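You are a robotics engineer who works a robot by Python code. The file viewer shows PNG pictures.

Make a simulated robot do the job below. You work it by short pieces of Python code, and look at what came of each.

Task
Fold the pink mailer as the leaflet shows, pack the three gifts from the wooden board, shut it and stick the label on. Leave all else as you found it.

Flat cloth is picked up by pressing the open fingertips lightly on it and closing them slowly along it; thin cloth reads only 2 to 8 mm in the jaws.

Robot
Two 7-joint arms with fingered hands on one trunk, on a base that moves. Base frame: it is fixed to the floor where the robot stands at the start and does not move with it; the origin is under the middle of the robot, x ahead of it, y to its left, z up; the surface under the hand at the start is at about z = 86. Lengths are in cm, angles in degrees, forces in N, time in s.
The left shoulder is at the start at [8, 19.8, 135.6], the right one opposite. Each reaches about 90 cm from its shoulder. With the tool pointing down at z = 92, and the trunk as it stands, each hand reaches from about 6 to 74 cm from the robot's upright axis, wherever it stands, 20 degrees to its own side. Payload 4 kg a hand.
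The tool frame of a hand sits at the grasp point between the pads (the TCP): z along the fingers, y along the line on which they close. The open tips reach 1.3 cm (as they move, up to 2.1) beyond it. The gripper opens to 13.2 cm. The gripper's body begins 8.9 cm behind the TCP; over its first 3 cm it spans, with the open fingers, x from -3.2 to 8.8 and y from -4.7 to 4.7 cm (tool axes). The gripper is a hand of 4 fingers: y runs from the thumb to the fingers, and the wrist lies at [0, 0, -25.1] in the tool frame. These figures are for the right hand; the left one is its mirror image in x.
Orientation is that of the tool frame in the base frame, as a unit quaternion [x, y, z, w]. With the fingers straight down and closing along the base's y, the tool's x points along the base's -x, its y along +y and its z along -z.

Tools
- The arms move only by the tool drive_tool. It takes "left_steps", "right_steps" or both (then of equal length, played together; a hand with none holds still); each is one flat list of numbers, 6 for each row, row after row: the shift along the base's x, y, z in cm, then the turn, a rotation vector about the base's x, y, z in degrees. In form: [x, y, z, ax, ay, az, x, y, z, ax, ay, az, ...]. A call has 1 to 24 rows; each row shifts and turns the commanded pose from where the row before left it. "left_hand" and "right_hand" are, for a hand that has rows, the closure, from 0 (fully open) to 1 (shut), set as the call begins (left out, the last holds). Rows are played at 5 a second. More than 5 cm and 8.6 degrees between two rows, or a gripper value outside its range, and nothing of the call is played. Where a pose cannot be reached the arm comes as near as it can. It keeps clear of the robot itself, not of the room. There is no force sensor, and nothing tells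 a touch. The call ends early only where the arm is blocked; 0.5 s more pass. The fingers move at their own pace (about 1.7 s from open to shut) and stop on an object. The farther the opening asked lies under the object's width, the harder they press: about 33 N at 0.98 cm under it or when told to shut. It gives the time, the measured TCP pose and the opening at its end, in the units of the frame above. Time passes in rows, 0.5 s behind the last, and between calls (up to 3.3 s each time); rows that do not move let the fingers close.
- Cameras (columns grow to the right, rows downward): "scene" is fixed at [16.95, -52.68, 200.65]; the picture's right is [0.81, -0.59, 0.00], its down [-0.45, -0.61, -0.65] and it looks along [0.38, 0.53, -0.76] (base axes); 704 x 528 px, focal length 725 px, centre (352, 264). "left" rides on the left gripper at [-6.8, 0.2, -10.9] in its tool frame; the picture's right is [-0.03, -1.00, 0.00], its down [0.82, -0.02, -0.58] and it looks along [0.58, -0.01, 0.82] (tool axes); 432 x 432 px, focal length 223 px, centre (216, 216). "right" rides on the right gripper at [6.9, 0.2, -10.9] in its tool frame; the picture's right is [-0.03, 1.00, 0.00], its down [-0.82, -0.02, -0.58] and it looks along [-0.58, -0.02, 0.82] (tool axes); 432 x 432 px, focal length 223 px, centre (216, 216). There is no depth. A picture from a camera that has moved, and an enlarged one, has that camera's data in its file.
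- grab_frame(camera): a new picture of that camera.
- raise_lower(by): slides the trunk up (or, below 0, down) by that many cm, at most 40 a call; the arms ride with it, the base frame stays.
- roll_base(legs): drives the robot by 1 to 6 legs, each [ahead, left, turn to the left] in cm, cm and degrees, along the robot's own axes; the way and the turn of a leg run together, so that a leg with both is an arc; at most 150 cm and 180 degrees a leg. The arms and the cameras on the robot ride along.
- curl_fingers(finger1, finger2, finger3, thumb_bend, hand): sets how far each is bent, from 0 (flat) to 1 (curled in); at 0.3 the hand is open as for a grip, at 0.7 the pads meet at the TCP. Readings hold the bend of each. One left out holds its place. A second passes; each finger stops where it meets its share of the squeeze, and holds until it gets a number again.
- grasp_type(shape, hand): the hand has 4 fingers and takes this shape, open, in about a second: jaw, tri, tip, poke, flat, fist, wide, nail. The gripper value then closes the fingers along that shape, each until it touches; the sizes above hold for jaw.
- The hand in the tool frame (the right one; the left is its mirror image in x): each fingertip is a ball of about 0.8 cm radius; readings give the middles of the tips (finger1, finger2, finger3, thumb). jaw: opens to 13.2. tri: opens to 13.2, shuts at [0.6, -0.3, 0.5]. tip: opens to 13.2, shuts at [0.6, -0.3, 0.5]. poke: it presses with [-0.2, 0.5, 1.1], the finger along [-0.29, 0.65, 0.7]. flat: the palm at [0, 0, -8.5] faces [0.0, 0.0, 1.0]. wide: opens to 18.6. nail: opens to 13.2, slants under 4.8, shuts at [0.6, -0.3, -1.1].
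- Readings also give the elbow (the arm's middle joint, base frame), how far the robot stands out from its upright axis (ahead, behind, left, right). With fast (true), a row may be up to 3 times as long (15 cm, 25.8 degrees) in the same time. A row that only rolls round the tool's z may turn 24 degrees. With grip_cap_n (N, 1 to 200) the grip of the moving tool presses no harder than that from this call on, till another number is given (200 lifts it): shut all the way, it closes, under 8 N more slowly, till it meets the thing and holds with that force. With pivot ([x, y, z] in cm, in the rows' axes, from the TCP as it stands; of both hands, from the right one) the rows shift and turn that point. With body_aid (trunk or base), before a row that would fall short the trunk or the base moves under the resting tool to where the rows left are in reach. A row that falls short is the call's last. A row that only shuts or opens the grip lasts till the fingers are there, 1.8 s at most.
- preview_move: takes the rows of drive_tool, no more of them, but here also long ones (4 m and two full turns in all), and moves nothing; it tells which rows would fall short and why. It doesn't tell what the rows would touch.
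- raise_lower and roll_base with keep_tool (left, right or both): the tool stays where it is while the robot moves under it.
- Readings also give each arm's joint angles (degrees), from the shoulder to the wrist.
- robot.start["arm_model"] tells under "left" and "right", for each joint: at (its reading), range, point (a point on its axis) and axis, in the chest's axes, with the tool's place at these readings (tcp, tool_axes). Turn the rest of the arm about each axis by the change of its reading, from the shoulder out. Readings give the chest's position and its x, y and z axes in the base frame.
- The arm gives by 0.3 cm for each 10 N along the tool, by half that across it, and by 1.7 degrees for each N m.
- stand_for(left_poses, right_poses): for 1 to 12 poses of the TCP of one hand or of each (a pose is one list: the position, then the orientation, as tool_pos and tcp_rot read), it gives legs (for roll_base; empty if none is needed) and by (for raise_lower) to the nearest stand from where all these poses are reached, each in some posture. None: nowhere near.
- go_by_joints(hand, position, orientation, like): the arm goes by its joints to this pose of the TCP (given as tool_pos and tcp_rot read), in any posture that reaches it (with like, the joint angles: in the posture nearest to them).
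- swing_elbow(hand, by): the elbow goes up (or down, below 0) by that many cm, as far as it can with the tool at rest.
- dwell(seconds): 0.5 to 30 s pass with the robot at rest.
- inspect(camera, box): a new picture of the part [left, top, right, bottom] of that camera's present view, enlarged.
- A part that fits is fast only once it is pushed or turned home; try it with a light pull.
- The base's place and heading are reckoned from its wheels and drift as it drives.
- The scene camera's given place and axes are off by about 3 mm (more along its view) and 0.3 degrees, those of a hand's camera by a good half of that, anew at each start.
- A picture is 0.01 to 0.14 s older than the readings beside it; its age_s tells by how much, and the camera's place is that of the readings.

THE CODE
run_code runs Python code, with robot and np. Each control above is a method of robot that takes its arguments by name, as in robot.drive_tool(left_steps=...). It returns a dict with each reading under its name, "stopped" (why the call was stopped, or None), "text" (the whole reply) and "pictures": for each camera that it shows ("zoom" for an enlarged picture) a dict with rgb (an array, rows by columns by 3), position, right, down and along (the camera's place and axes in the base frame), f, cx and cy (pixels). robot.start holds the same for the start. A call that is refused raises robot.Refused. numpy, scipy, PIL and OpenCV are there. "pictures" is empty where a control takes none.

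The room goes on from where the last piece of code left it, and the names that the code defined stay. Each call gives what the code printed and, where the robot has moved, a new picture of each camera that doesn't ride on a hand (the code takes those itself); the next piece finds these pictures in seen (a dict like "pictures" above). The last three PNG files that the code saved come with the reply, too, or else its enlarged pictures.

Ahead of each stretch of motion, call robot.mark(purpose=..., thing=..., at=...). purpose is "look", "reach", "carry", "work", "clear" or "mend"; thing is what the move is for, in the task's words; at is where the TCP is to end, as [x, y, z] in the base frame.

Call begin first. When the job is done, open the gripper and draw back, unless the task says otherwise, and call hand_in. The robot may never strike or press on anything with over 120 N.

Request:
begin()

```text
The code runs in /workdir/runs/start0.
clock: 0.0
left_tool_pos: [29.4, 44.07, 95.79]
left_tcp_rot: [0.0, 1.0, -0.001, -0.001]
left_width: 13.23
left_shape: jaw
left_bend: [0.3, 0.3, 0.3, 0.3]
left_fingertips: [[-1.83, 7.37, 0.54], [1.8, 7.39, 0.52], [1.84, -7.43, 0.57], [-1.82, -7.35, 0.5]]
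left_joint angles: [48.7, -34.0, 70.0, 81.3, 108.7, 160.8, 150.0]
left_elbow: [10.07, 22.22, 110.52]
right_tool_pos: [63.46, 3.89, 108.74]
right_tcp_rot: [0.001, 1.0, 0.0, 0.0]
right_width: 13.19
right_shape: jaw
right_bend: [0.3, 0.3, 0.3, 0.3]
right_fingertips: [[1.84, 7.43, 0.54], [-1.75, 7.39, 0.45], [-1.82, -7.42, 0.52], [1.83, -7.44, 0.5]]
right_joint angles: [-23.1, 67.2, -11.0, 62.0, 105.4, 164.3, 38.5]
right_elbow: [37.01, -7.37, 122.91]
trunk travel left (down, up): [-76.6, 7.4]
robot x, y, heading: [0.06, -0.07, 0.2]
stands out: [69.6, 27.5, 52.4, 28.5]
chest position: [0.28, 0.17, 135.68]
chest axes: [[1.0, 0.0, -0.0024], [0.0, 1.0, -0.0012], [0.0024, 0.0012, 1.0]]
at 0 s; pictures: scene
```

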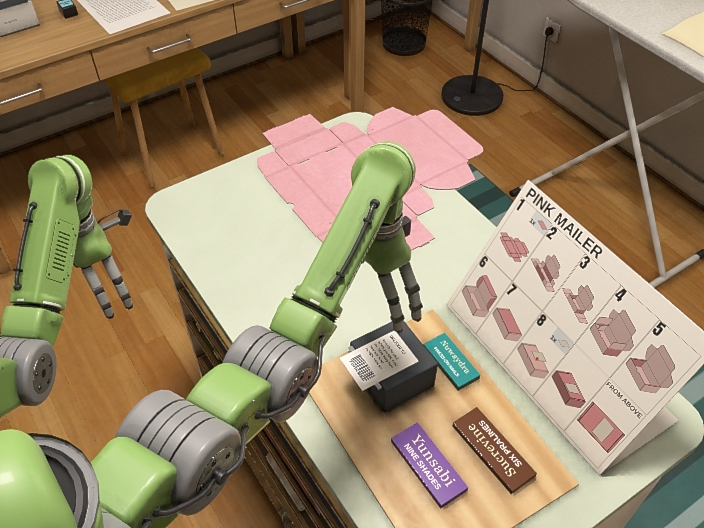

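```python
from PIL import Image
print(robot.start.keys())
print(robot.start['arm_model'])
r=robot.inspect(camera='scene',box=[440,170,704,480])
print(r['text'])
Image.fromarray(r['pictures']['zoom']['rgb']).save('z1.png')
for c in ['left','right']:
    r=robot.grab_frame(camera=c)
    print(r['text'])
    Image.fromarray(r['pictures'][c]['rgb']).save(c+'.png')
```

```text
dict_keys(['stopped', 'text', 'clock', 'left_tool_pos', 'left_tcp_rot', 'left_width', 'left_shape', 'left_bend', 'left_fingertips', 'left_joint angles', 'left_elbow', 'right_tool_pos', 'right_tcp_rot', 'right_width', 'right_shape', 'right_bend', 'right_fingertips', 'right_joint angles', 'right_elbow', 'trunk travel left (down, up)', 'robot x, y, heading', 'stands out', 'chest position', 'chest axes', 'pictures', 'arm_model'])
{'left': {'at': [48.69, -33.98, 69.99, 81.32, 108.71, 160.84, 149.99], 'range': [[-107.0, 107.0], [-66.0, 124.0], [-26.0, 95.0], [2.0, 147.0], [-164.0, 164.0], [-164.0, 164.0], [-172.0, 172.0]], 'point': [[7.66, 19.57, 10.06], [7.68, 19.59, 0.06], [1.52, 12.55, -13.89], [9.98, 22.17, -25.33], [16.8, 29.93, -24.02], [28.94, 43.76, -14.45], [28.97, 43.77, -21.45]], 'axis': [[-0.0024, -0.0012, 1.0], [0.7512, -0.6601, 0.001], [0.7512, -0.6601, 0.001], [0.7512, -0.6601, 0.001], [-0.5853, -0.6668, -0.4613], [-0.7517, -0.4339, 0.4967], [-0.0038, -0.0015, 1.0]], 'slides': [False, False, False, False, False, False, False], 'tcp': [29.04, 43.8, -39.58], 'tool_axes': [[-1.0, -0.0001, -0.0038], [-0.0001, 1.0, 0.0015], [0.0038, 0.0015, -1.0]]}, 'right': {'at': [-23.12, 67.24, -11.0, 61.99, 105.4, 164.3, 38.53], 'range': [[-107.0, 107.0], [-66.0, 124.0], [-26.0, 95.0], [2.0, 147.0], [-164.0, 164.0], [-164.0, 164.0], [-172.0, 172.0]], 'point': [[7.66, -19.93, 10.01], [7.68, -19.92, 0.01], [21.94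, -13.83, -6.45], [36.63, -7.55, -12.74], [46.11, -3.51, -11.27], [62.9, 3.66, -1.41], [62.92, 3.67, -8.41]], 'axis': [[0.0024, 0.0012, -1.0], [0.3927, -0.9197, -0.0002], [0.3927, -0.9197, -0.0002], [0.3927, -0.9197, -0.0002], [0.8092, 0.3454, 0.4753], [0.6793, 0.5401, -0.4967], [0.0038, 0.0016, -1.0]], 'slides': [False, False, False, False, False, False, False], 'tcp': [62.99, 3.7, -26.54], 'tool_axes': [[-1.0, 0.0001, -0.0038], [0.0001, 1.0, 0.0016], [0.0038, 0.0016, -1.0]]}}
1.70 times; it has an f, cx and cy of its own
taken
taken
at 0 s; pictures: z1.png, left.png, right.png
```

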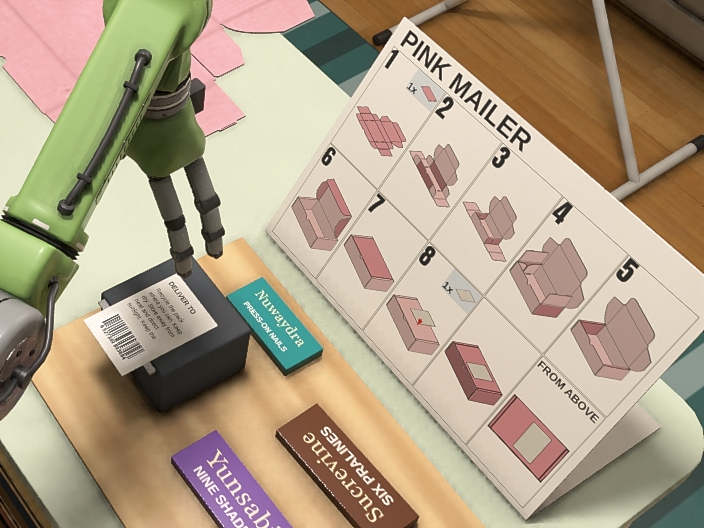

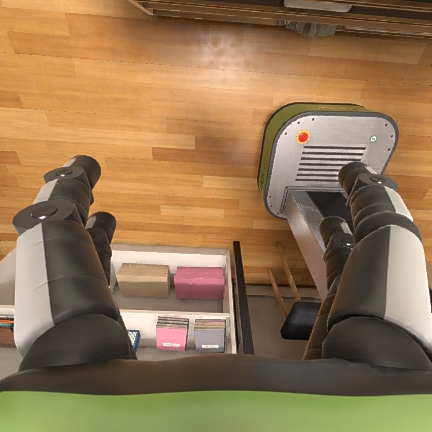

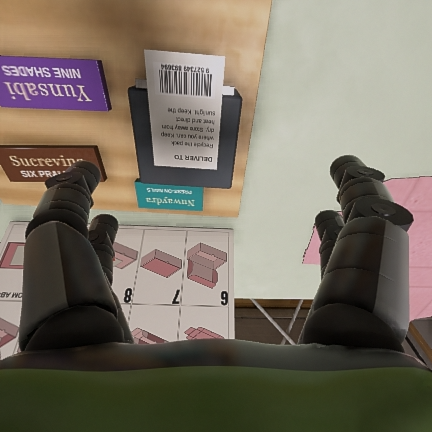

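```python
def zoom(cam,box,name):
    r=robot.inspect(camera=cam,box=box)
    p=r['pictures']['zoom']
    Image.fromarray(p['rgb']).save(name)
    return p
z1=zoom('scene',[485,200,585,300],'z1.png')
z2=zoom('scene',[545,265,645,365],'z2.png')
z3=zoom('scene',[595,315,695,415],'z3.png')
print(z1['rgb'].shape, z1['f'],z1['cx'],z1['cy'])
```

```text
(528, 704, 3) 3829.8 -614.2 337.9
at 0 s; pictures: z1.png, z2.png, z3.png
```

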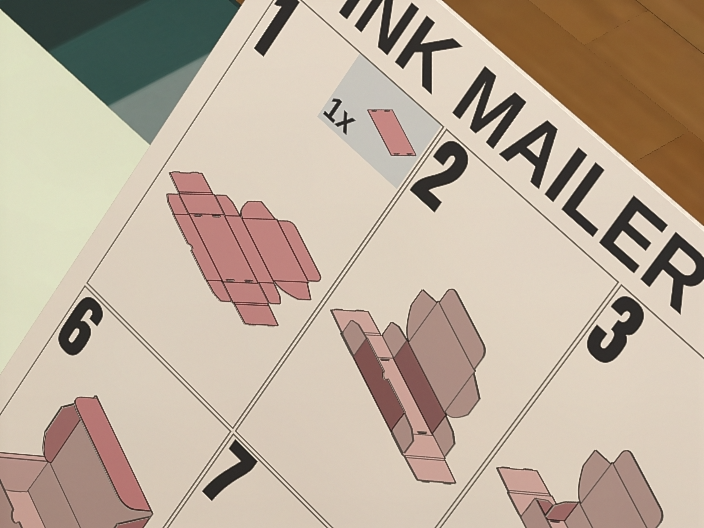

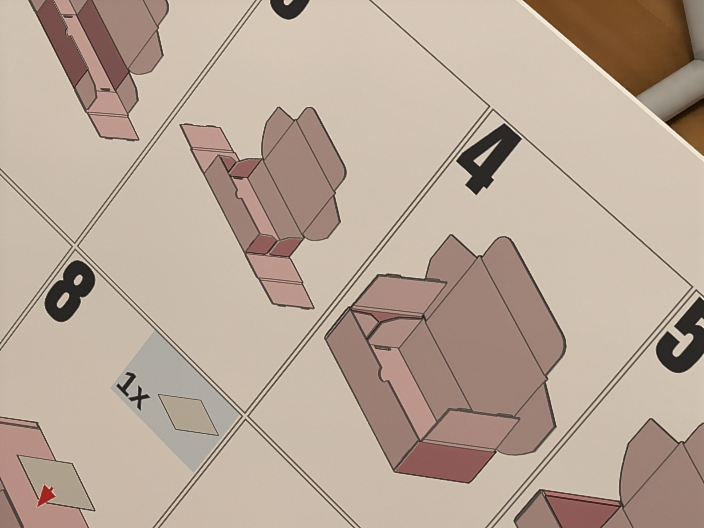

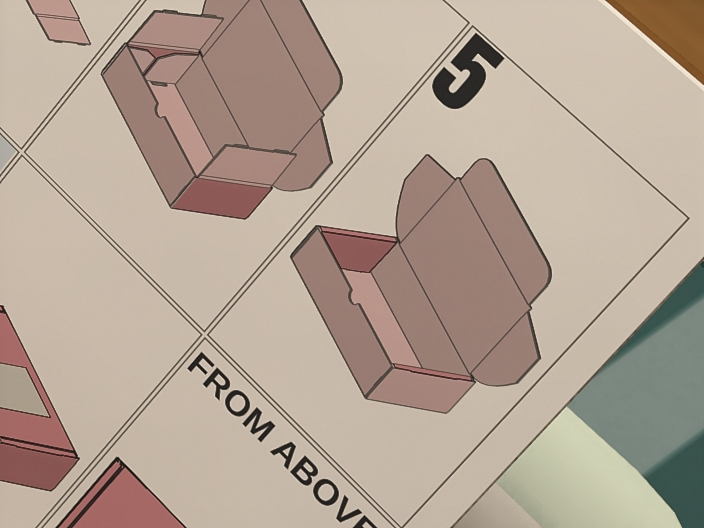

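```python
z4=zoom('scene',[450,255,550,355],'z1.png')
z5=zoom('scene',[500,315,600,415],'z2.png')
z6=zoom('scene',[545,360,655,470],'z3.png')
```

```text
at 0 s; pictures: z1.png, z2.png, z3.png
```

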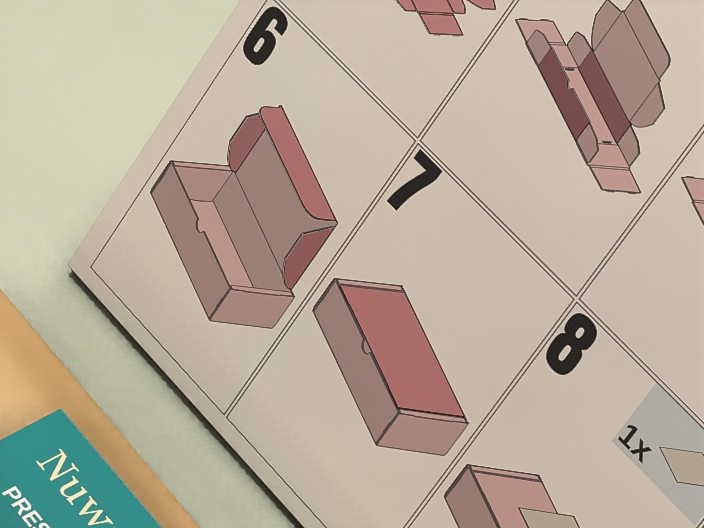

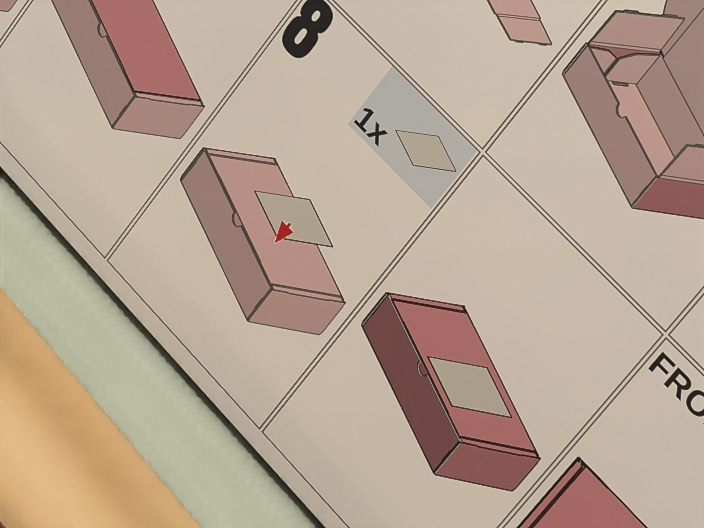

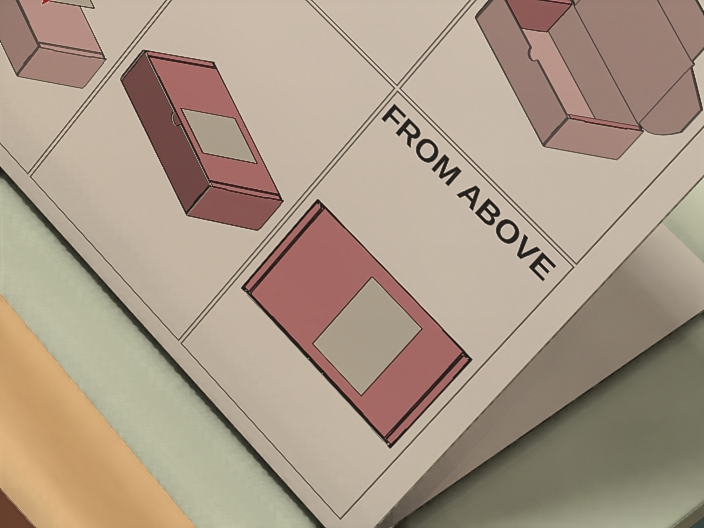

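```python
z7=zoom('scene',[245,85,495,272],'z1.png')
z8=zoom('scene',[320,300,600,528],'z2.png')
z9=zoom('scene',[250,100,380,230],'z3.png')
```

```text
at 0 s; pictures: z1.png, z2.png, z3.png
```

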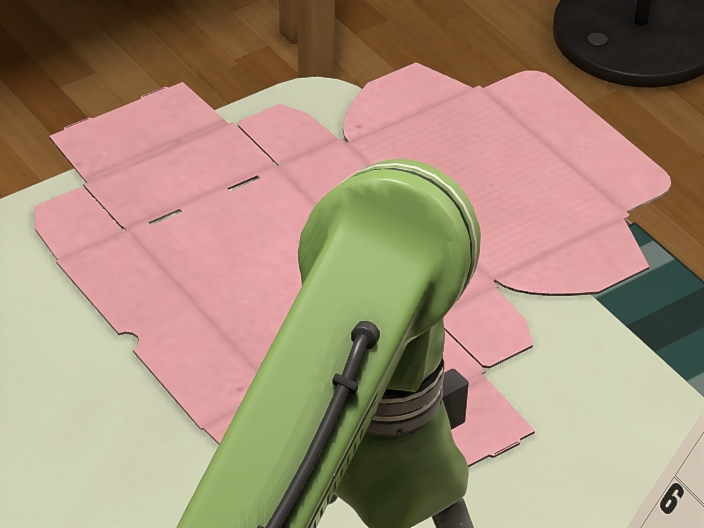

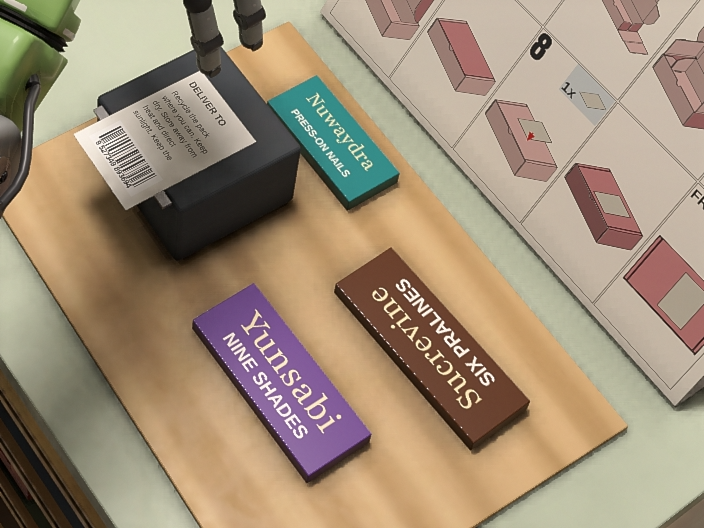

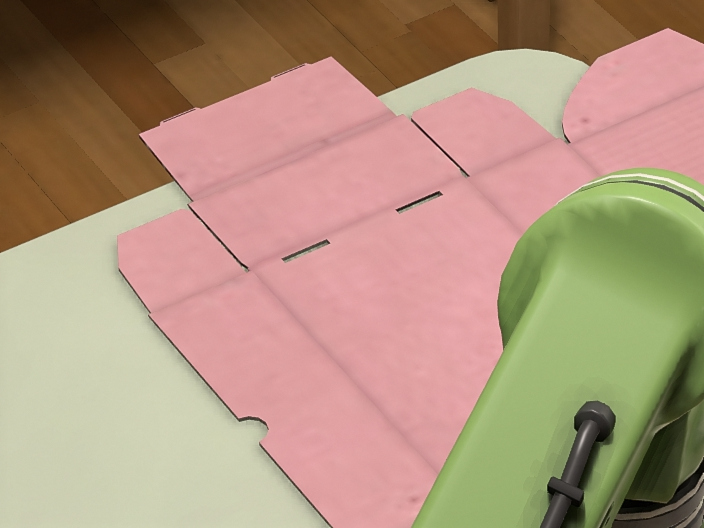

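```python
import cv2
from scipy.spatial.transform import Rotation as R
def ray(p,u,v):
    d=np.array(p['along'])+np.array(p['right'])*(u-p['cx'])/p['f']+np.array(p['down'])*(v-p['cy'])/p['f']
    return np.array(p['position'],float),d/np.linalg.norm(d)
def onz(p,u,v,z):
    o,d=ray(p,u,v); return o+d*(z-o[2])/d[2]
def proj(p,X):
    X=np.asarray(X,float)-np.array(p['position'])
    M=np.array([p['right'],p['down'],p['along']],float).T
    c=np.linalg.solve(M,X.reshape(-1,3).T).T.reshape(X.shape)
    return np.stack([p['cx']+p['f']*c[...,0]/c[...,2],p['cy']+p['f']*c[...,1]/c[...,2]],-1)
def tri(obs):
    A=np.zeros((3,3));b=np.zeros(3)
    for p,u,v in obs:
        o,d=ray(p,u,v);M=np.eye(3)-np.outer(d,d);A+=M;b+=M@o
    X=np.linalg.solve(A,b)
    return X,[np.round(proj(p,X)-[u,v],1) for p,u,v in obs]
def topview(p,x0,x1,y0,y1,z,s=12,name='top.png',grid=5):
    # picture up = +x, left = +y
    H=int((x1-x0)*s);W=int((y1-y0)*s)
    xs=x1-(np.arange(H)+.5)/s; ys=y1-(np.arange(W)+.5)/s
    X=np.stack([np.repeat(xs[:,None],W,1),np.repeat(ys[None],H,0),np.full((H,W),z)],-1)
    uv=proj(p,X).astype(np.float32)-0.5
    im=cv2.remap(p['rgb'],uv[...,0],uv[...,1],cv2.INTER_CUBIC)
    im=np.ascontiguousarray(im)
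    if grid:
        ov=im.copy()
        for x in np.arange(np.ceil(x0/grid)*grid,x1,grid):
            r_=int((x1-x)*s);cv2.line(ov,(0,r_),(W,r_),(0,0,255),1);cv2.putText(im,'%g'%x,(2,r_-2),0,.4,(0,0,255),1);cv2.putText(ov,'%g'%x,(2,r_-2),0,.4,(0,0,255),1)
        for y in np.arange(np.ceil(y0/grid)*grid,y1,grid):
            c=int((y1-y)*s);cv2.line(ov,(c,0),(c,H),(0,0,255),1);cv2.putText(im,'%g'%y,(c+2,12),0,.4,(0,0,255),1);cv2.putText(ov,'%g'%y,(c+2,12),0,.4,(0,0,255),1)
        im=cv2.addWeighted(im,.75,ov,.25,0)
    if name: Image.fromarray(im).save(name)
    return im
S0=robot.start['pictures']['scene']
print({k:v for k,v in S0.items() if k!='rgb'})
topview(S0,30,115,-55,75,86,s=8,name='top.png',grid=10)
topview(z7,50,112,10,72,86.2,s=16,name='top2.png')
R0=robot.grab_frame(camera='right')['pictures']['right']
print({k:v for k,v in R0.items() if k!='rgb'})
```

```text
{'position': array([ 16.95, -52.68, 200.65]), 'right': array([ 0.8084, -0.5887,  0.    ]), 'down': array([-0.4471, -0.614 , -0.6504]), 'along': array([ 0.3829,  0.5258, -0.7596]), 'f': 725.3, 'cx': 352.0, 'cy': 264.0, 'age_s': 0.107}
{'position': array([ 56.73,   4.11, 119.63]), 'right': array([ 0.0257,  0.9997, -0.0018]), 'down': array([ 0.8163, -0.02  ,  0.5773]), 'along': array([ 0.577 , -0.0164, -0.8166]), 'f': 222.6, 'cx': 216.0, 'cy': 216.0, 'age_s': 0.109}
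at 0 s; pictures: top.png, top2.png
```

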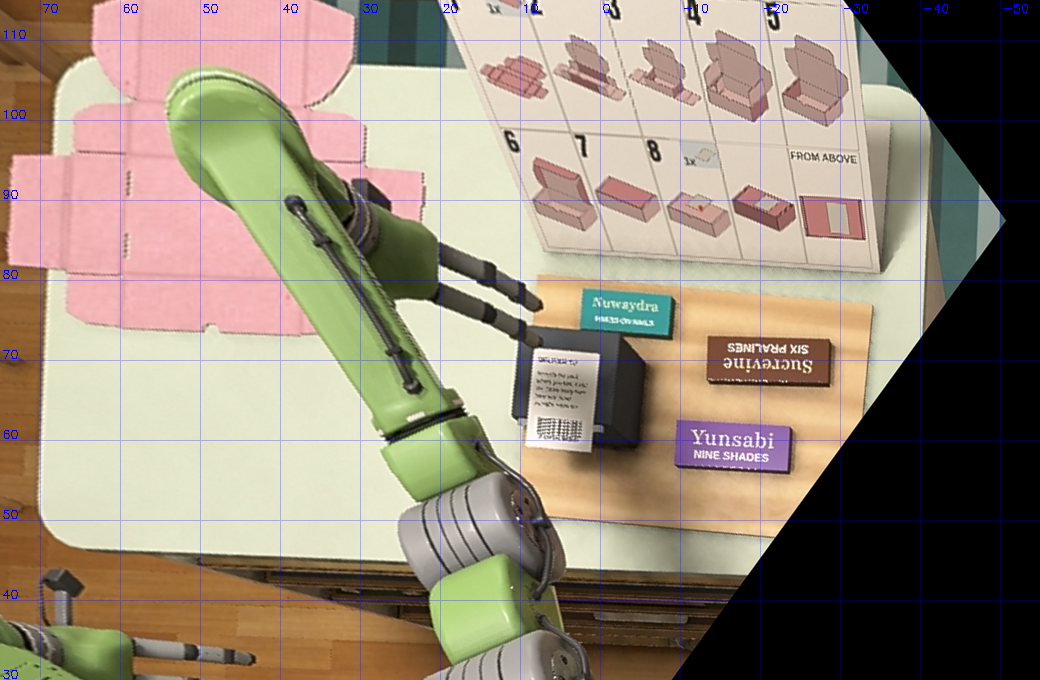

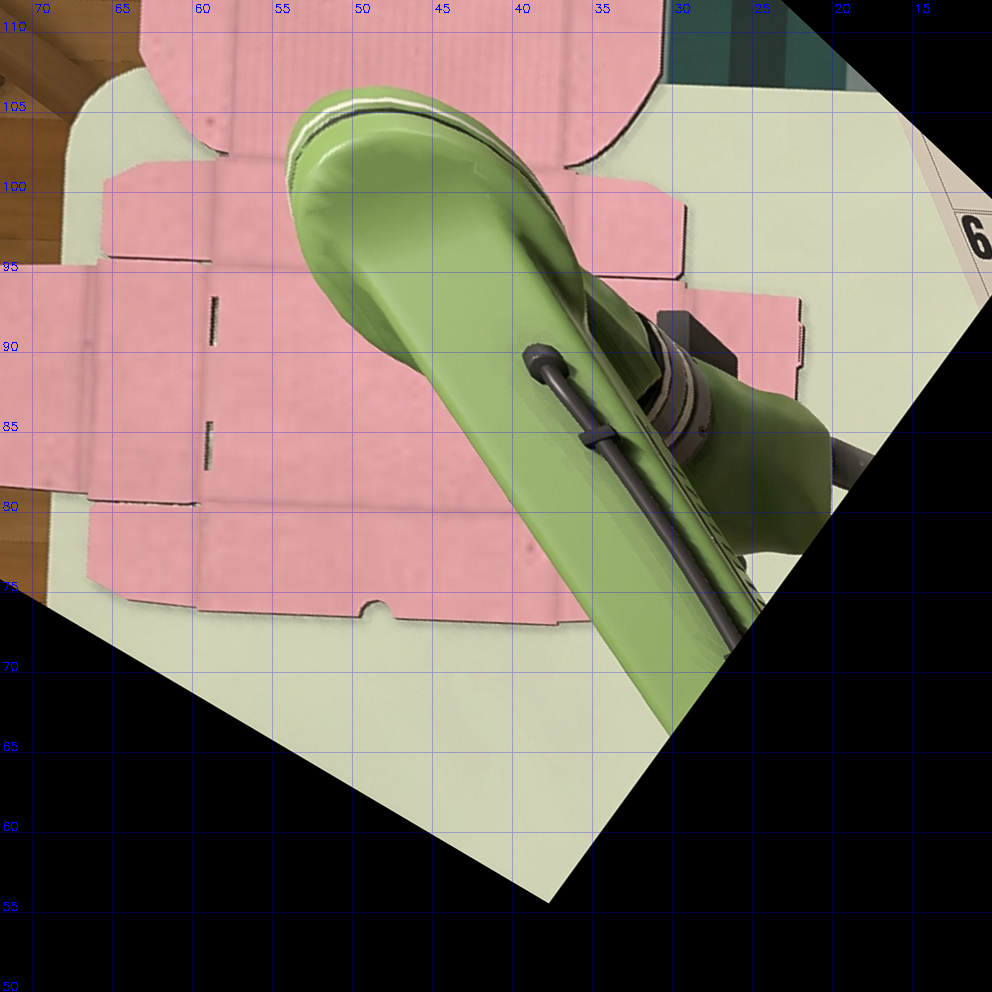

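```python
a1=zoom('right',[100,30,280,230],'z1.png')
a2=zoom('right',[252,150,432,330],'z2.png')
a3=zoom('scene',[330,295,490,415],'z3.png')
print(a1['rgb'].shape,a2['rgb'].shape)
```

```text
(432, 432, 3) (432, 432, 3)
at 0 s; pictures: z1.png, z2.png, z3.png
```

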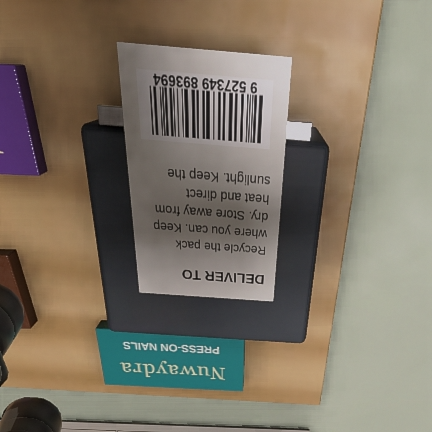

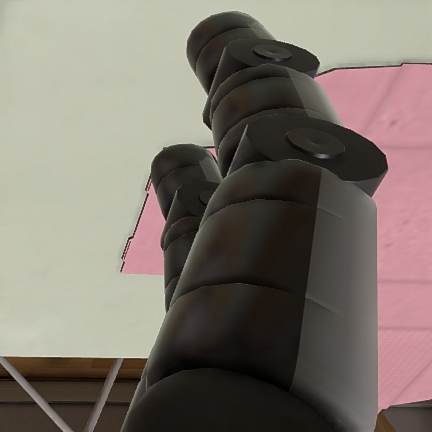

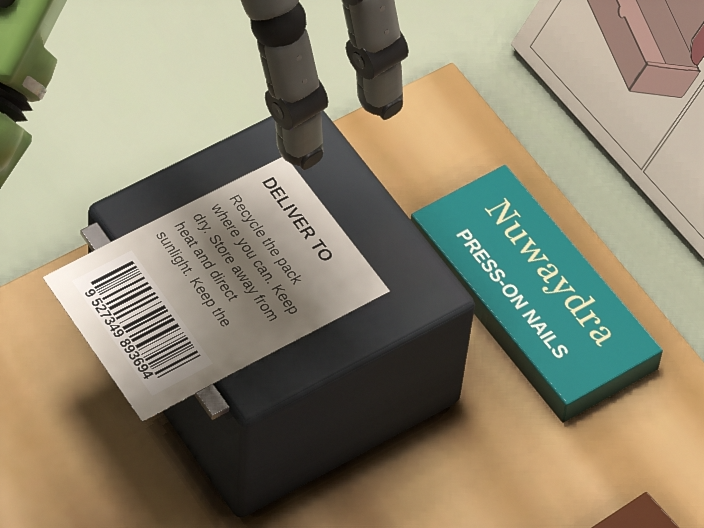

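```python
np.set_printoptions(precision=2,suppress=True,linewidth=150)
print('label near-left',tri([(a1,292,57),(a3,43,276)]))
print('label near-right',tri([(a1,117,42),(a3,142,421)]))
print('label far-right',tri([(a1,140,292),(a3,390,290)]))
print('board far-left',tri([(a1,320,404),(a3,451,62)]))
print('teal far-left top',tri([(a1,243,390),(a3,502,165)]))
print('teal far-right top',tri([(a1,104,383),(a3,662,351)]))
print('teal near-right top',tri([(a1,96,327),(a3,566,404)]))
print('mailer right far corner',tri([(a2,121,272),(z7,534,432)]))
print('printer far right top',tri([(a1,111,332),(a3,474,303)]))
```

```text
label near-left (array([56.47,  5.  , 93.88]), [array([ 1.7, -2.9]), array([3.2, 0.1])])
label near-right (array([55.75, -2.54, 93.81]), [array([ 0.9, -3. ]), array([ 3. , -0.5])])
label far-right (array([67.03, -3.61, 94.07]), [array([-0. , -0.7]), array([ 0.7, -0.6])])
board far-left (array([80.3 ,  7.46, 86.72]), [array([-0. , -0.1]), array([ 0.1, -0.1])])
teal far-left top (array([77.74,  1.2 , 88.14]), [array([-0.1, -0.5]), array([ 0.5, -0.7])])
teal far-right top (array([76.99, -9.69, 87.97]), [array([0. , 0.2]), array([-0.2,  0.3])])
teal near-right top (array([72.19, -9.21, 87.87]), [array([0. , 0.1]), array([-0.1,  0.1])])
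mailer right far corner (array([92.89, 21.63, 86.67]), [array([0.7, 0.5]), array([0.2, 0.9])])
printer far right top (array([69.53, -5.89, 93.79]), [array([-0.1, -1.8]), array([ 1.9, -1.9])])
at 0 s; pictures: none, as the robot has not moved
```

```python
for n,(u,v) in dict(stool1=(152,186),stool2=(221,153),stool3=(190,127),lamp=(472,98),bin=(405,45),iron=(655,283),iron2=(513,192)).items():
    print(n,onz(S0,u,v,0))
print('desk front', onz(S0,95,55,75),onz(S0,240,5,75), onz(S0,0,85,75))
# leaflet rectify by homography: panel FROM ABOVE
zz=zoom('scene',[565,385,640,465],'z1.png')
h1=zoom('scene',[50,190,160,330],'z2.png')
L0=robot.grab_frame(camera='left')['pictures']['left']
print({k:v for k,v in L0.items() if k!='rgb'})
print(onz(L0,300,103,20),onz(L0,398,130,20),onz(L0,270,130,20),onz(L0,266,210,20))
print('cab',onz(L0,160,15,0),onz(L0,432,38,0))
lz=zoom('scene',[440,170,704,480],'tmp.png')
src=np.float32([[403,18],[704,270],[531,519],[265,231]])
```

```text
stool1 [ 77.49 166.74   0.  ]
stool2 [109.76 168.04   0.  ]
stool3 [107.32 190.99   0.  ]
lamp [220.31 134.23   0.  ]
bin [222.5  185.36   0.  ]
iron [200.1   15.47   0.  ]
iron2 [192.11  78.98   0.  ]
desk front [ 66.42 147.44  75.  ] [116.48 146.5   75.  ] [ 38.11 149.3   75.  ]
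{'position': array([ 36.32,  44.11, 106.87]), 'right': array([ 0.03, -1.  ,  0.  ]), 'down': array([-0.82, -0.02,  0.58]), 'along': array([-0.58, -0.02, -0.82]), 'f': 222.6, 'cx': 216.0, 'cy': 216.0, 'age_s': 0.123}
[24.21 14.16 20.  ] [ 16.05 -24.9   20.  ] [14.84 23.2  20.  ] [-21.22  19.09  20.  ]
cab [48.44 64.42  0.  ] [ 44.56 -36.98   0.  ]
at 0 s; pictures: z1.png, z2.png, tmp.png
```

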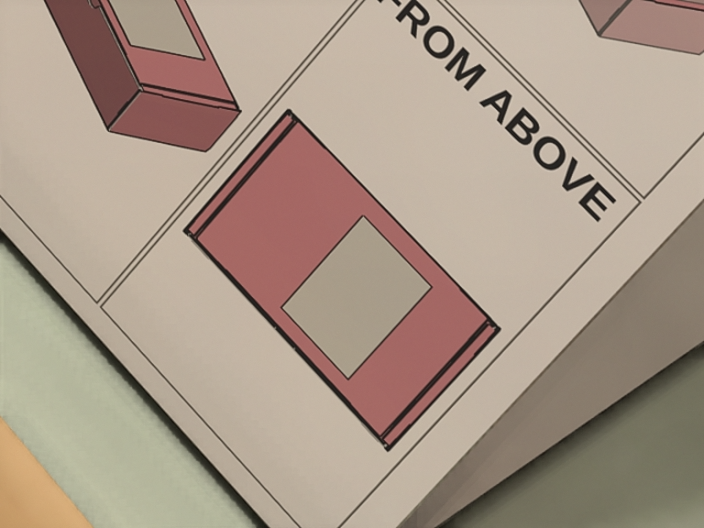

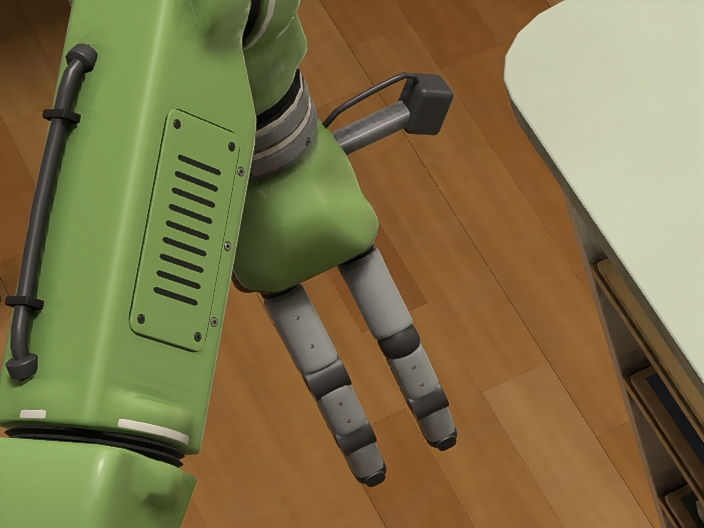

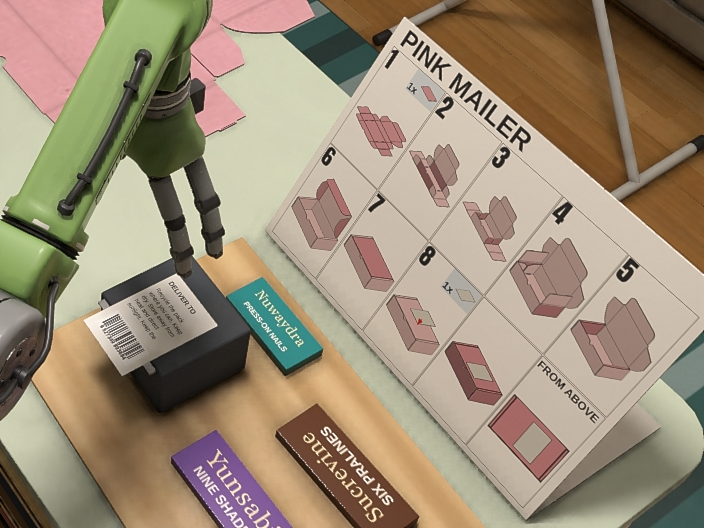

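```python
Hh=cv2.getPerspectiveTransform(np.float32([[290,110],[499,328],[389,449],[184,232]]),np.float32([[-11.3,7.65],[11.3,7.65],[11.3,-7.65],[-11.3,-7.65]]))
print(cv2.perspectiveTransform(np.float32([[[363,216],[432,287],[350,379],[282,307]]]),Hh))
print(proj(S0,L0['position']),proj(S0,R0['position']))
st=robot.start
def Rq(q): return R.from_quat(q).as_matrix()
for h in ['left','right']:
    P=np.array(st[h+'_tool_pos']);M=Rq(st[h+'_tcp_rot'])
    print(h,[proj(S0,P+M@np.array(t)) for t in st[h+'_fingertips']],proj(S0,P+M@np.array([0,0,-25.1])))
im=h1['rgb'].copy()
P=np.array(st['left_tool_pos']);M=Rq(st['left_tcp_rot'])
for t in st['left_fingertips']+[[-6.8,.2,-10.9],[0,0,-8.9],[0,0,-13.8],[0,0,-25.1]]:
    uv=proj(h1,P+M@np.array(t));cv2.circle(im,tuple(int(a) for a in uv),5,(255,0,0),1)
Image.fromarray(im).save('z2.png')
h2=zoom('scene',[350,200,450,340],'z3.png')
h3=zoom('left',[0,130,200,380],'z1.png')
```

```text
[[[-1.84  5.72]
  [ 5.56  5.79]
  [ 5.6  -5.77]
  [-1.87 -5.76]]]
[120.65 224.27] [343.34 264.27]
left [array([ 94.78, 254.96]), array([ 76.81, 263.19]), array([108.54, 313.66]), array([127.04, 303.69])] [ 59.56 181.97]
right [array([342.68, 269.11]), array([360.15, 259.35]), array([416.11, 316.8 ]), array([398.05, 327.89])] [383.7  174.88]
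at 0 s; pictures: z2.png, z3.png, z1.png
```

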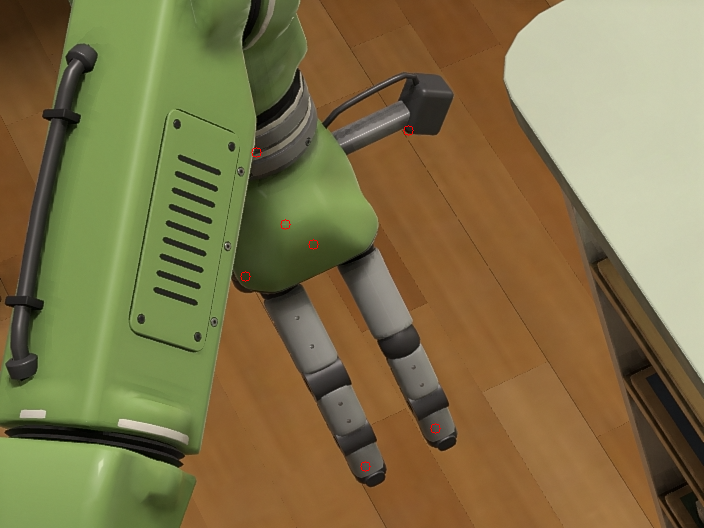

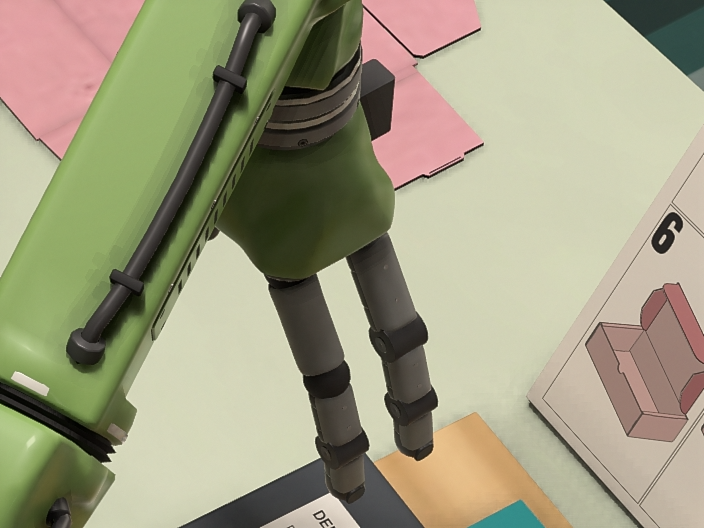

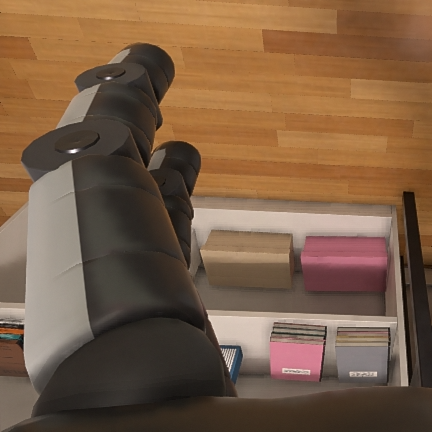

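```python
P=np.array(st['left_tool_pos']);M=Rq(st['left_tcp_rot'])
def intool(p,u,v,x,P=P,M=M):
    o,d=ray(p,u,v);o=M.T@(o-P);d=M.T@d
    return o+d*(x-o[0])/d[0]
for n,(u,v) in dict(hub1=(78,143),hub2=(111,74),tip=(145,66),h1l=(21,165),h1r=(135,130),h2l=(75,80),h2r=(148,72)).items():
    print(n,intool(h3,u,v,-2.7),intool(h3,u,v,-1.8))
print('base',intool(h3,130,370,-2.7),intool(h3,130,370,-1.8), intool(h3,35,390,-1.8),intool(h3,225,370,-1.8))
AM=st['arm_model']
def fk(h,q):
    m=AM[h];T=np.eye(4)
    pts=[]
    for i in range(7):
        a=np.array(m['axis'][i]);a=a/np.linalg.norm(a);p=np.array(m['point'][i])
        pts.append((T@np.r_[p,1])[:3])
        Ri=R.from_rotvec(a*np.radians(q[i]-m['at'][i])).as_matrix()
        Ti=np.eye(4);Ti[:3,:3]=Ri;Ti[:3,3]=p-Ri@p
        T=T@Ti
    return (T@np.r_[m['tcp'],1])[:3],T[:3,:3]@np.array(m['tool_axes']).T,np.array(pts)
from scipy.optimize import least_squares
def ik(h,p,Mt,chest,q0,heading=0,w=0.002):
    Rc=R.from_euler('z',heading,degrees=True).as_matrix()
    pc=Rc.T@(np.array(p)-chest);Mc=Rc.T@Mt
    rg=np.array(AM[h]['range'])
    q0=np.clip(q0,rg[:,0]+1.1,rg[:,1]-1.1)
    def f(q):
        a,b,_=fk(h,q)
        return np.r_[a-pc,20*R.from_matrix(b@Mc.T).as_rotvec(),w*(q-q0)]
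    s=least_squares(f,q0,bounds=(rg[:,0]+1,rg[:,1]-1),max_nfev=60)
    return s.x,np.linalg.norm(s.fun[:6])
for h in ['left','right']:
    print(fk(h,AM[h]['at']))
    print(fk(h,[0,0,0,0,0,0,0]))
import time;t=time.time()
print(ik('left',[55,30,88],Rq([0,1,0,0]),np.array([0,0,135.7]),AM['left']['at']),time.time()-t)
```

```text
hub1 [-2.7   5.44 -5.17] [-1.8  6.6 -3.9]
hub2 [-2.7   6.49 -2.15] [-1.8   7.88 -0.23]
tip [-2.7   5.91 -1.61] [-1.8   7.17  0.42]
h1l [-2.7   5.98 -5.86] [-1.8   7.25 -4.74]
h1r [-2.7   4.62 -4.68] [-1.8   5.61 -3.31]
h2l [-2.7   7.15 -2.53] [-1.8   8.67 -0.7 ]
h2r [-2.7   5.66 -1.98] [-1.8   6.86 -0.02]
base [-2.7   2.41 -9.18] [-1.8   2.93 -8.77] [-1.8   3.93 -9.01] [-1.8   1.75 -8.76]
(array([ 29.04,  43.8 , -39.58]), array([[-1., -0.,  0.],
       [-0.,  1.,  0.],
       [-0.,  0., -1.]]), array([[  7.66,  19.57,  10.06],
       [  7.68,  19.59,   0.06],
       [  1.52,  12.55, -13.89],
       [  9.98,  22.17, -25.33],
       [ 16.8 ,  29.93, -24.02],
       [ 28.94,  43.76, -14.45],
       [ 28.97,  43.77, -21.45]]))
(array([  7.89,  19.7 , -89.17]), array([[ 0.,  1.,  0.],
       [ 1., -0.,  0.],
       [ 0.,  0., -1.]]), array([[  7.66,  19.57,  10.06],
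       [  7.69,  19.59,   0.06],
       [  7.73,  19.6 , -16.74],
       [ 11.36,  19.63, -33.52],
       [  7.78,  19.64, -43.3 ],
       [  7.83,  19.67, -64.04],
       [  7.85,  19.68, -71.04]]))
(array([ 62.99,   3.7 , -26.54]), array([[-1.,  0.,  0.],
       [ 0.,  1.,  0.],
       [-0.,  0., -1.]]), array([[  7.66, -19.93,  10.01],
       [  7.68, -19.92,   0.01],
       [ 21.94, -13.83,  -6.45],
       [ 36.63,  -7.55, -12.74],
       [ 46.11,  -3.51, -11.27],
       [ 62.9 ,   3.66,  -1.41],
       [ 62.92,   3.67,  -8.41]]))
(array([  7.89, -19.81, -89.22]), array([[-0.,  1.,  0.],
       [ 1.,  0.,  0.],
       [ 0.,  0., -1.]]), array([[  7.66, -19.93,  10.01],
       [  7.68, -19.92,   0.01],
       [  7.72, -19.9 , -16.79],
       [ 11.36, -19.87, -33.57],
       [  7.78, -19.87, -43.34],
       [  7.82, -19.84, -64.09],
       [  7.84, -19.83, -71.09]]))
(array([ 14.73,  34.75, -12.04,  88.78, 107.39, 163.  , 171.  ]), np.float64(5.901588926784802)) 0.18901705741882324
at 0 s; pictures: none, as the robot has not moved
```

```python
def rotv(ax,deg): 
    ax=np.array(ax,float);return R.from_rotvec(ax/np.linalg.norm(ax)*np.radians(deg)).as_matrix()
X_,Y_,Z_=np.eye(3)
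def tool(h,z,cam):
    z=np.array(z,float);z/=np.linalg.norm(z);c=np.array(cam,float);c-=z*(c@z);c/=np.linalg.norm(c)
    x=c if h=='right' else -c
    return np.stack([x,np.cross(z,x),z],1)
# fast FK / IK
def _rod(a,t):
    K=np.array([[0,-a[2],a[1]],[a[2],0,-a[0]],[-a[1],a[0],0]]);return np.eye(3)+np.sin(t)*K+(1-np.cos(t))*K@K
_A={h:np.array(AM[h]['axis'])/np.linalg.norm(AM[h]['axis'],axis=1)[:,None] for h in AM}
_P={h:np.array(AM[h]['point']) for h in AM}
def fkj(h,q):
    Rm=np.eye(3);t=np.zeros(3);ps=[];ax=[]
    for i in range(7):
        ps.append(Rm@_P[h][i]+t);ax.append(Rm@_A[h][i])
        Ri=_rod(_A[h][i],np.radians(q[i]-AM[h]['at'][i]))
        t=Rm@(_P[h][i]-Ri@_P[h][i])+t;Rm=Rm@Ri
    p=Rm@np.array(AM[h]['tcp'])+t
    ps=np.array(ps);ax=np.array(ax)
    J=np.vstack([np.cross(ax,p-ps).T,20*ax.T])*np.pi/180
    return p,Rm@np.array(AM[h]['tool_axes']).T,J,ps
def ik(h,p,Mt,stand,q0,n=40):
    Rc=rotv(Z_,stand[2]);chest=np.array([stand[0]+.2,stand[1]+.2,stand[3]])
    pc=Rc.T@(np.array(p)-chest);Mc=Rc.T@Mt
    rg=np.array(AM[h]['range']);q=np.array(q0,float);mid=rg.mean(1);half=(rg[:,1]-rg[:,0])/2
    for it in range(n):
        a,b,J,ps=fkj(h,q)
        e=np.r_[pc-a,20*R.from_matrix(Mc@b.T).as_rotvec()]
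        ne=np.linalg.norm(e)
        if ne<0.02 and it>6:break
        if ne>6:e*=6/ne
        W=np.ones(7)
        for k in range(3):
            Jw=J*W;Ji=Jw.T@np.linalg.inv(Jw@Jw.T+1e-4*np.eye(6))
            s=(q-mid)/half
            g=-6*s**7*W if it<n-10 else 0*s
            dq=Ji@e+(np.eye(7)-Ji@Jw)@g
            dq*=min(1,15/max(1e-9,np.abs(dq).max()))
            bad=((q+dq>rg[:,1])&(q>=rg[:,1]-.01))|((q+dq<rg[:,0])&(q<=rg[:,0]+.01))
            if not (bad&(W>0)).any():break
            W[bad]=0
        q=np.clip(q+dq*W,rg[:,0],rg[:,1])
    return q,ne,(Rc@ps.T).T+chest
def ikall(h,p,Mt,stand,N=14,seed=0):
    rs=np.random.RandomState(seed);rg=np.array(AM[h]['range']);out=[]
    for i in range(N):
        q0=np.r_[0,20,20,70,rs.uniform(-150,150),rs.choice([-100,100]),rs.uniform(-160,160)]
        q,e,ps=ik(h,p,Mt,stand,q0,60)
        if e<.1 and not any(np.abs(q[4:]-o[4:]).max()<25 for o in out): out.append(q)
    return out
def pitchL(d): # left hand pointing -Y, pitched down by d, camera under/outside
    return rotv(X_,d)@tool('left',[0,-1,0],[0,0,-1])
print(pitchL(90)[:,2],-pitchL(90)[:,0])
C=np.array([53,61.5,86.2])
for stand in [(8,66,0,122),(6,60,-10,122),(10,70,-15,120)]:
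    print('STAND',stand)
    for nm,h,p,Mt in [('Lback','left',C+[13.3,10,-3],pitchL(0)),('Lback2','left',C+[20,10,-3],pitchL(0)),('Lbacktop','left',C+[8,10,7],rotv(Y_,-110)@pitchL(0)),('Lear','left',C+[0,15,4.5],pitchL(35)),('Lside','left',C+[0,24,-2],pitchL(35)),('Lvert','left',C+[0,5,9],pitchL(90)),('Lin','left',C+[0,7,3],pitchL(100)),
        ('Rgrab','right',np.array([87.5,45,88.6]),tool('right',[1,0,-1],[-1,0,0])),('Rhold','right',C+[0,-3,2.4],tool('right',[1,0,-1],[-1,0,0])),('Rhold2','right',C+[0,-3,1.5],tool('right',[.2,0,-1],[-1,0,0]))]:
        print(nm,[np.round(q).astype(int).tolist() for q in ikall(h,p,Mt,stand)])
```

```text
[ 0. -0. -1.] [-0.  1. -0.]
STAND (8, 66, 0, 122)
Lback [[12, 51, -15, 28, -140, 126, -71], [12, 48, -9, 25, 129, -126, -162]]
Lback2 []
Lbacktop [[13, 20, 3, 75, -135, 130, -148], [13, 14, 17, 66, 139, -130, 124]]
Lear [[17, -12, 50, 78, 137, -164, -91], [17, -28, 85, 47, 116, -146, -119]]
Lside [[29, -13, 64, 47, 161, 164, -84], [29, -14, 67, 43, 125, -161, -120]]
Lvert []
Lin [[-30, -13, 89, 36, 97, 163, -47], [-30, -13, 90, 36, 63, -162, -81]]
Rgrab [[1, 29, 23, 56, 160, 75, 67], [1, 33, 14, 63, 23, -77, -70]]
Rhold [[-32, -27, 29, 126, 124, 107, 81], [-32, -29, 33, 124, 11, -106, -31]]
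Rhold2 [[-21, -21, 63, 85, 104, 161, 37], [-21, -23, 67, 83, 63, -157, -4]]
STAND (6, 60, -10, 122)
Lback []
Lback2 []
Lbacktop [[33, 24, -1, 74, -147, 148, -162], [33, 16, 16, 63, 153, -148, 137]]
Lear [[38, -25, 92, 32, 161, 164, -83], [38, -25, 92, 32, 129, -164, -114]]
Lside [[48, -7, 80, 13, 153, 163, -101], [48, -7, 81, 12, 120, -163, -134]]
Lvert []
Lin []
Rgrab [[-16, 49, 9, 40, 158, 63, 80], [-16, 51, 4, 44, 12, -64, -66]]
Rhold [[-48, -10, 27, 112, 119, 109, 84], [-48, -14, 32, 108, 9, -108, -26]]
Rhold2 [[-37, 2, 47, 77, 106, 158, 46], [-37, -2, 55, 71, 58, -152, -2]]
STAND (10, 70, -15, 120)
Lback [[27, 24, -9, 71, -137, 128, -51], [27, 17, 5, 62, 134, -128, -140]]
Lback2 [[26, 38, -3, 39, 131, -125, -152], [26, 35, 3, 35, -137, 125, -61]]
Lbacktop [[29, 4, 11, 91, -133, 130, -140], [29, -2, 23, 83, 141, -130, 132]]
Lear [[33, -39, 77, 76, 135, -163, -95]]
Lside [[47, -40, 94, 39, 158, 164, -91], [47, -40, 94, 39, 126, -164, -123]]
Lvert []
Lin []
Rgrab [[-11, 40, 18, 48, 163, 72, 66], [-11, 43, 10, 54, 24, -73, -74]]
Rhold [[-38, -23, 32, 123, 129, 109, 72], [-38, -25, 35, 122, 19, -108, -39]]
Rhold2 [[-30, -17, 68, 76, 106, 160, 32], [-30, -17, 69, 76, 67, -159, -7]]
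at 0 s; pictures: none, as the robot has not moved
```

```python
def margin(h,q):
    rg=np.array(AM[h]['range']);return np.minimum(q-rg[:,0],rg[:,1]-q)
def unit(v): v=np.array(v,float);return v/np.linalg.norm(v)
def lean(fx,fy): return unit([np.tan(np.radians(fx)),np.tan(np.radians(fy)),-1])
C=np.array([53.3,61.3,86.2])
LP=[('back0',C+[13.3+7.4,10,-3],pitchL(15)),('back1',C+[6.5+7.4,10,3.7],pitchL(25)),('front0',C+[-13.3-7.4,10,-3],pitchL(15)),('front1',C+[-6.5-7.4,10,3.7],pitchL(25)),
    ('ear',C+[0,15,3.3],pitchL(30)),('side0',C+[0,24,-5],tool('left',[.3,-1,-.6],[-1,0,0])),('sidetop',C+[0,12,12],tool('left',lean(20,-20),[-1,0,0])),('sidein',C+[0,10.7,3],tool('left',lean(15,0),[-1,0,0]))]
RP=[('grab',np.array([87,45,88.6]),tool('right',lean(45,0),[-1,0,0])),('hold',C+[0,-3,2.4],tool('right',lean(45,0),[-1,0,0])),('hold2',C+[0,-3,1.5],tool('right',lean(15,15),[-1,0,0]))]
def evalstand(stand,verbose=False):
    tot=[];q=np.array([20,20,10,60,120,-120,-120.])
    for h,PP,q in [('left',LP,np.array([20,20,10,60,120,-120,-120.])),('right',RP,np.array([0,30,14,63,23,-77,-70.]))]:
        for nm,p,Mt in PP:
            q,e,ps=ik(h,p,Mt,stand,q,40)
            tot.append(e)
            if verbose: print(h,nm,round(e,2),np.round(q).astype(int),'elbow',ps[3])
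    return np.array(tot)
t=time.time()
for x,y,hd in [(8,66,0),(14,70,0),(10,72,-15),(14,78,-15),(14,82,-25),(8,76,-25)]:
    for z in [122,128,134]:
        print((x,y,hd,z),np.round(evalstand((x,y,hd,z)),1))
print(time.time()-t)
```

```text
(8, 66, 0, 122) [ 2.4  4.3 16.4 19.7 12.3 22.4 36.2 35.   0.   0.   0. ]
(8, 66, 0, 128) [5.3 0.  0.  0.  0.  0.  0.  0.  0.  0.  0. ]
(8, 66, 0, 134) [8.9 1.6 0.  0.  0.  0.  0.  0.  0.  0.  0. ]
(14, 70, 0, 122) [0. 0. 0. 0. 0. 0. 0. 0. 0. 0. 0.]
(14, 70, 0, 128) [0.3 0.  0.  0.  0.  0.  0.  0.  0.  0.  0. ]
(14, 70, 0, 134) [5.2 4.9 0.  0.  0.  0.  0.  0.  0.  0.  0. ]
(10, 72, -15, 122) [0.  0.  0.1 0.  0.  0.  0.  0.  0.  0.  0. ]
(10, 72, -15, 128) [0. 0. 0. 0. 0. 0. 0. 0. 0. 0. 0.]
(10, 72, -15, 134) [4.7 5.3 0.  0.  0.  0.  0.  0.  0.  0.  0. ]
(14, 78, -15, 122) [0. 0. 0. 0. 0. 0. 0. 0. 0. 0. 0.]
(14, 78, -15, 128) [0. 0. 0. 0. 0. 0. 0. 0. 0. 0. 0.]
(14, 78, -15, 134) [1.2 0.  0.2 0.  0.  0.  0.  0.  0.  0.  0. ]
(14, 82, -25, 122) [0. 0. 0. 0. 0. 0. 0. 0. 0. 0. 0.]
(14, 82, -25, 128) [0.  0.  0.3 0.  0.  0.  0.  0.  0.  0.  0. ]
(14, 82, -25, 134) [ 0.   0.   2.   0.   0.   0.   0.   0.   0.2 22.2 13.8]
(8, 76, -25, 122) [ 0.   0.   0.   0.   0.   0.   0.   0.   0.5 21.9 13.5]
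(8, 76, -25, 128) [0.  0.  0.  0.  0.  0.  0.  0.  2.2 0.  0. ]
(8, 76, -25, 134) [4.  5.8 0.  0.  0.  0.  0.  0.  4.6 0.  0. ]
2.8854968547821045
at 0 s; pictures: none, as the robot has not moved
```

```python
LAST={}
def keep(r,show=True):
    global LAST
    LAST=r
    if show:
        print('t',r.get('clock'),'stopped:',r['stopped'])
        for h in ['left','right']:
            print(' ',h,r[h+'_tool_pos'],r[h+'_tcp_rot'],'w',r[h+'_width'],'q',r[h+'_joint angles'])
    return r
robot.mark(purpose='reach',thing='pink mailer',at=[75,66,108.7])
r=keep(robot.roll_base(legs=[[5.6,74.8,-10.2]]))
print(r['text'])
def grab(c,name=None):
    p=robot.grab_frame(camera=c)['pictures'][c]
    if name: Image.fromarray(p['rgb']).resize((864,864) if c!='scene' else (704,528),Image.BICUBIC).save(name)
    return p
R1=grab('right','right.png')
```

```text
t 4.8 stopped: None
  left [48.85, 111.78, 95.95] [0.086, 0.996, 0.0, -0.001] w 13.23 q [48.6, -34.1, 70.3, 81.1, 108.5, 161.0, 149.9]
  right [75.45, 66.43, 108.76] [0.087, 0.996, 0.001, 0.0] w 13.19 q [-23.1, 67.2, -11.0, 62.0, 105.1, 164.7, 38.2]
clock: 4.8
left_tool_pos: [48.85, 111.78, 95.95]
left_tcp_rot: [0.086, 0.996, 0.0, -0.001]
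left_width: 13.23
left_shape: jaw
left_bend: [0.3, 0.3, 0.3, 0.3]
left_fingertips: [[-1.83, 7.37, 0.54], [1.8, 7.39, 0.52], [1.84, -7.43, 0.57], [-1.82, -7.35, 0.5]]
left_joint angles: [48.6, -34.1, 70.3, 81.1, 108.5, 161.0, 149.9]
left_elbow: [26.05, 93.65, 110.04]
right_tool_pos: [75.45, 66.43, 108.76]
right_tcp_rot: [0.087, 0.996, 0.001, 0.0]
right_width: 13.19
right_shape: jaw
right_bend: [0.3, 0.3, 0.3, 0.3]
right_fingertips: [[1.84, 7.43, 0.54], [-1.75, 7.39, 0.45], [-1.82, -7.42, 0.52], [1.83, -7.44, 0.5]]
right_joint angles: [-23.1, 67.2, -11.0, 62.0, 105.1, 164.7, 38.2]
right_elbow: [47.6, 59.98, 122.96]
trunk travel left (down, up): [-76.6, 7.4]
robot x, y, heading: [12.48, 73.69, -9.6]
stands out: [69.6, 27.5, 52.2, 28.6]
chest position: [12.61, 73.63, 135.64]
chest axes: [[0.985, -0.1727, -0.002], [0.1727, 0.985, -0.0002], [0.002, -0.0001, 1.0]]
at 5 s; pictures: scene, right.png
```

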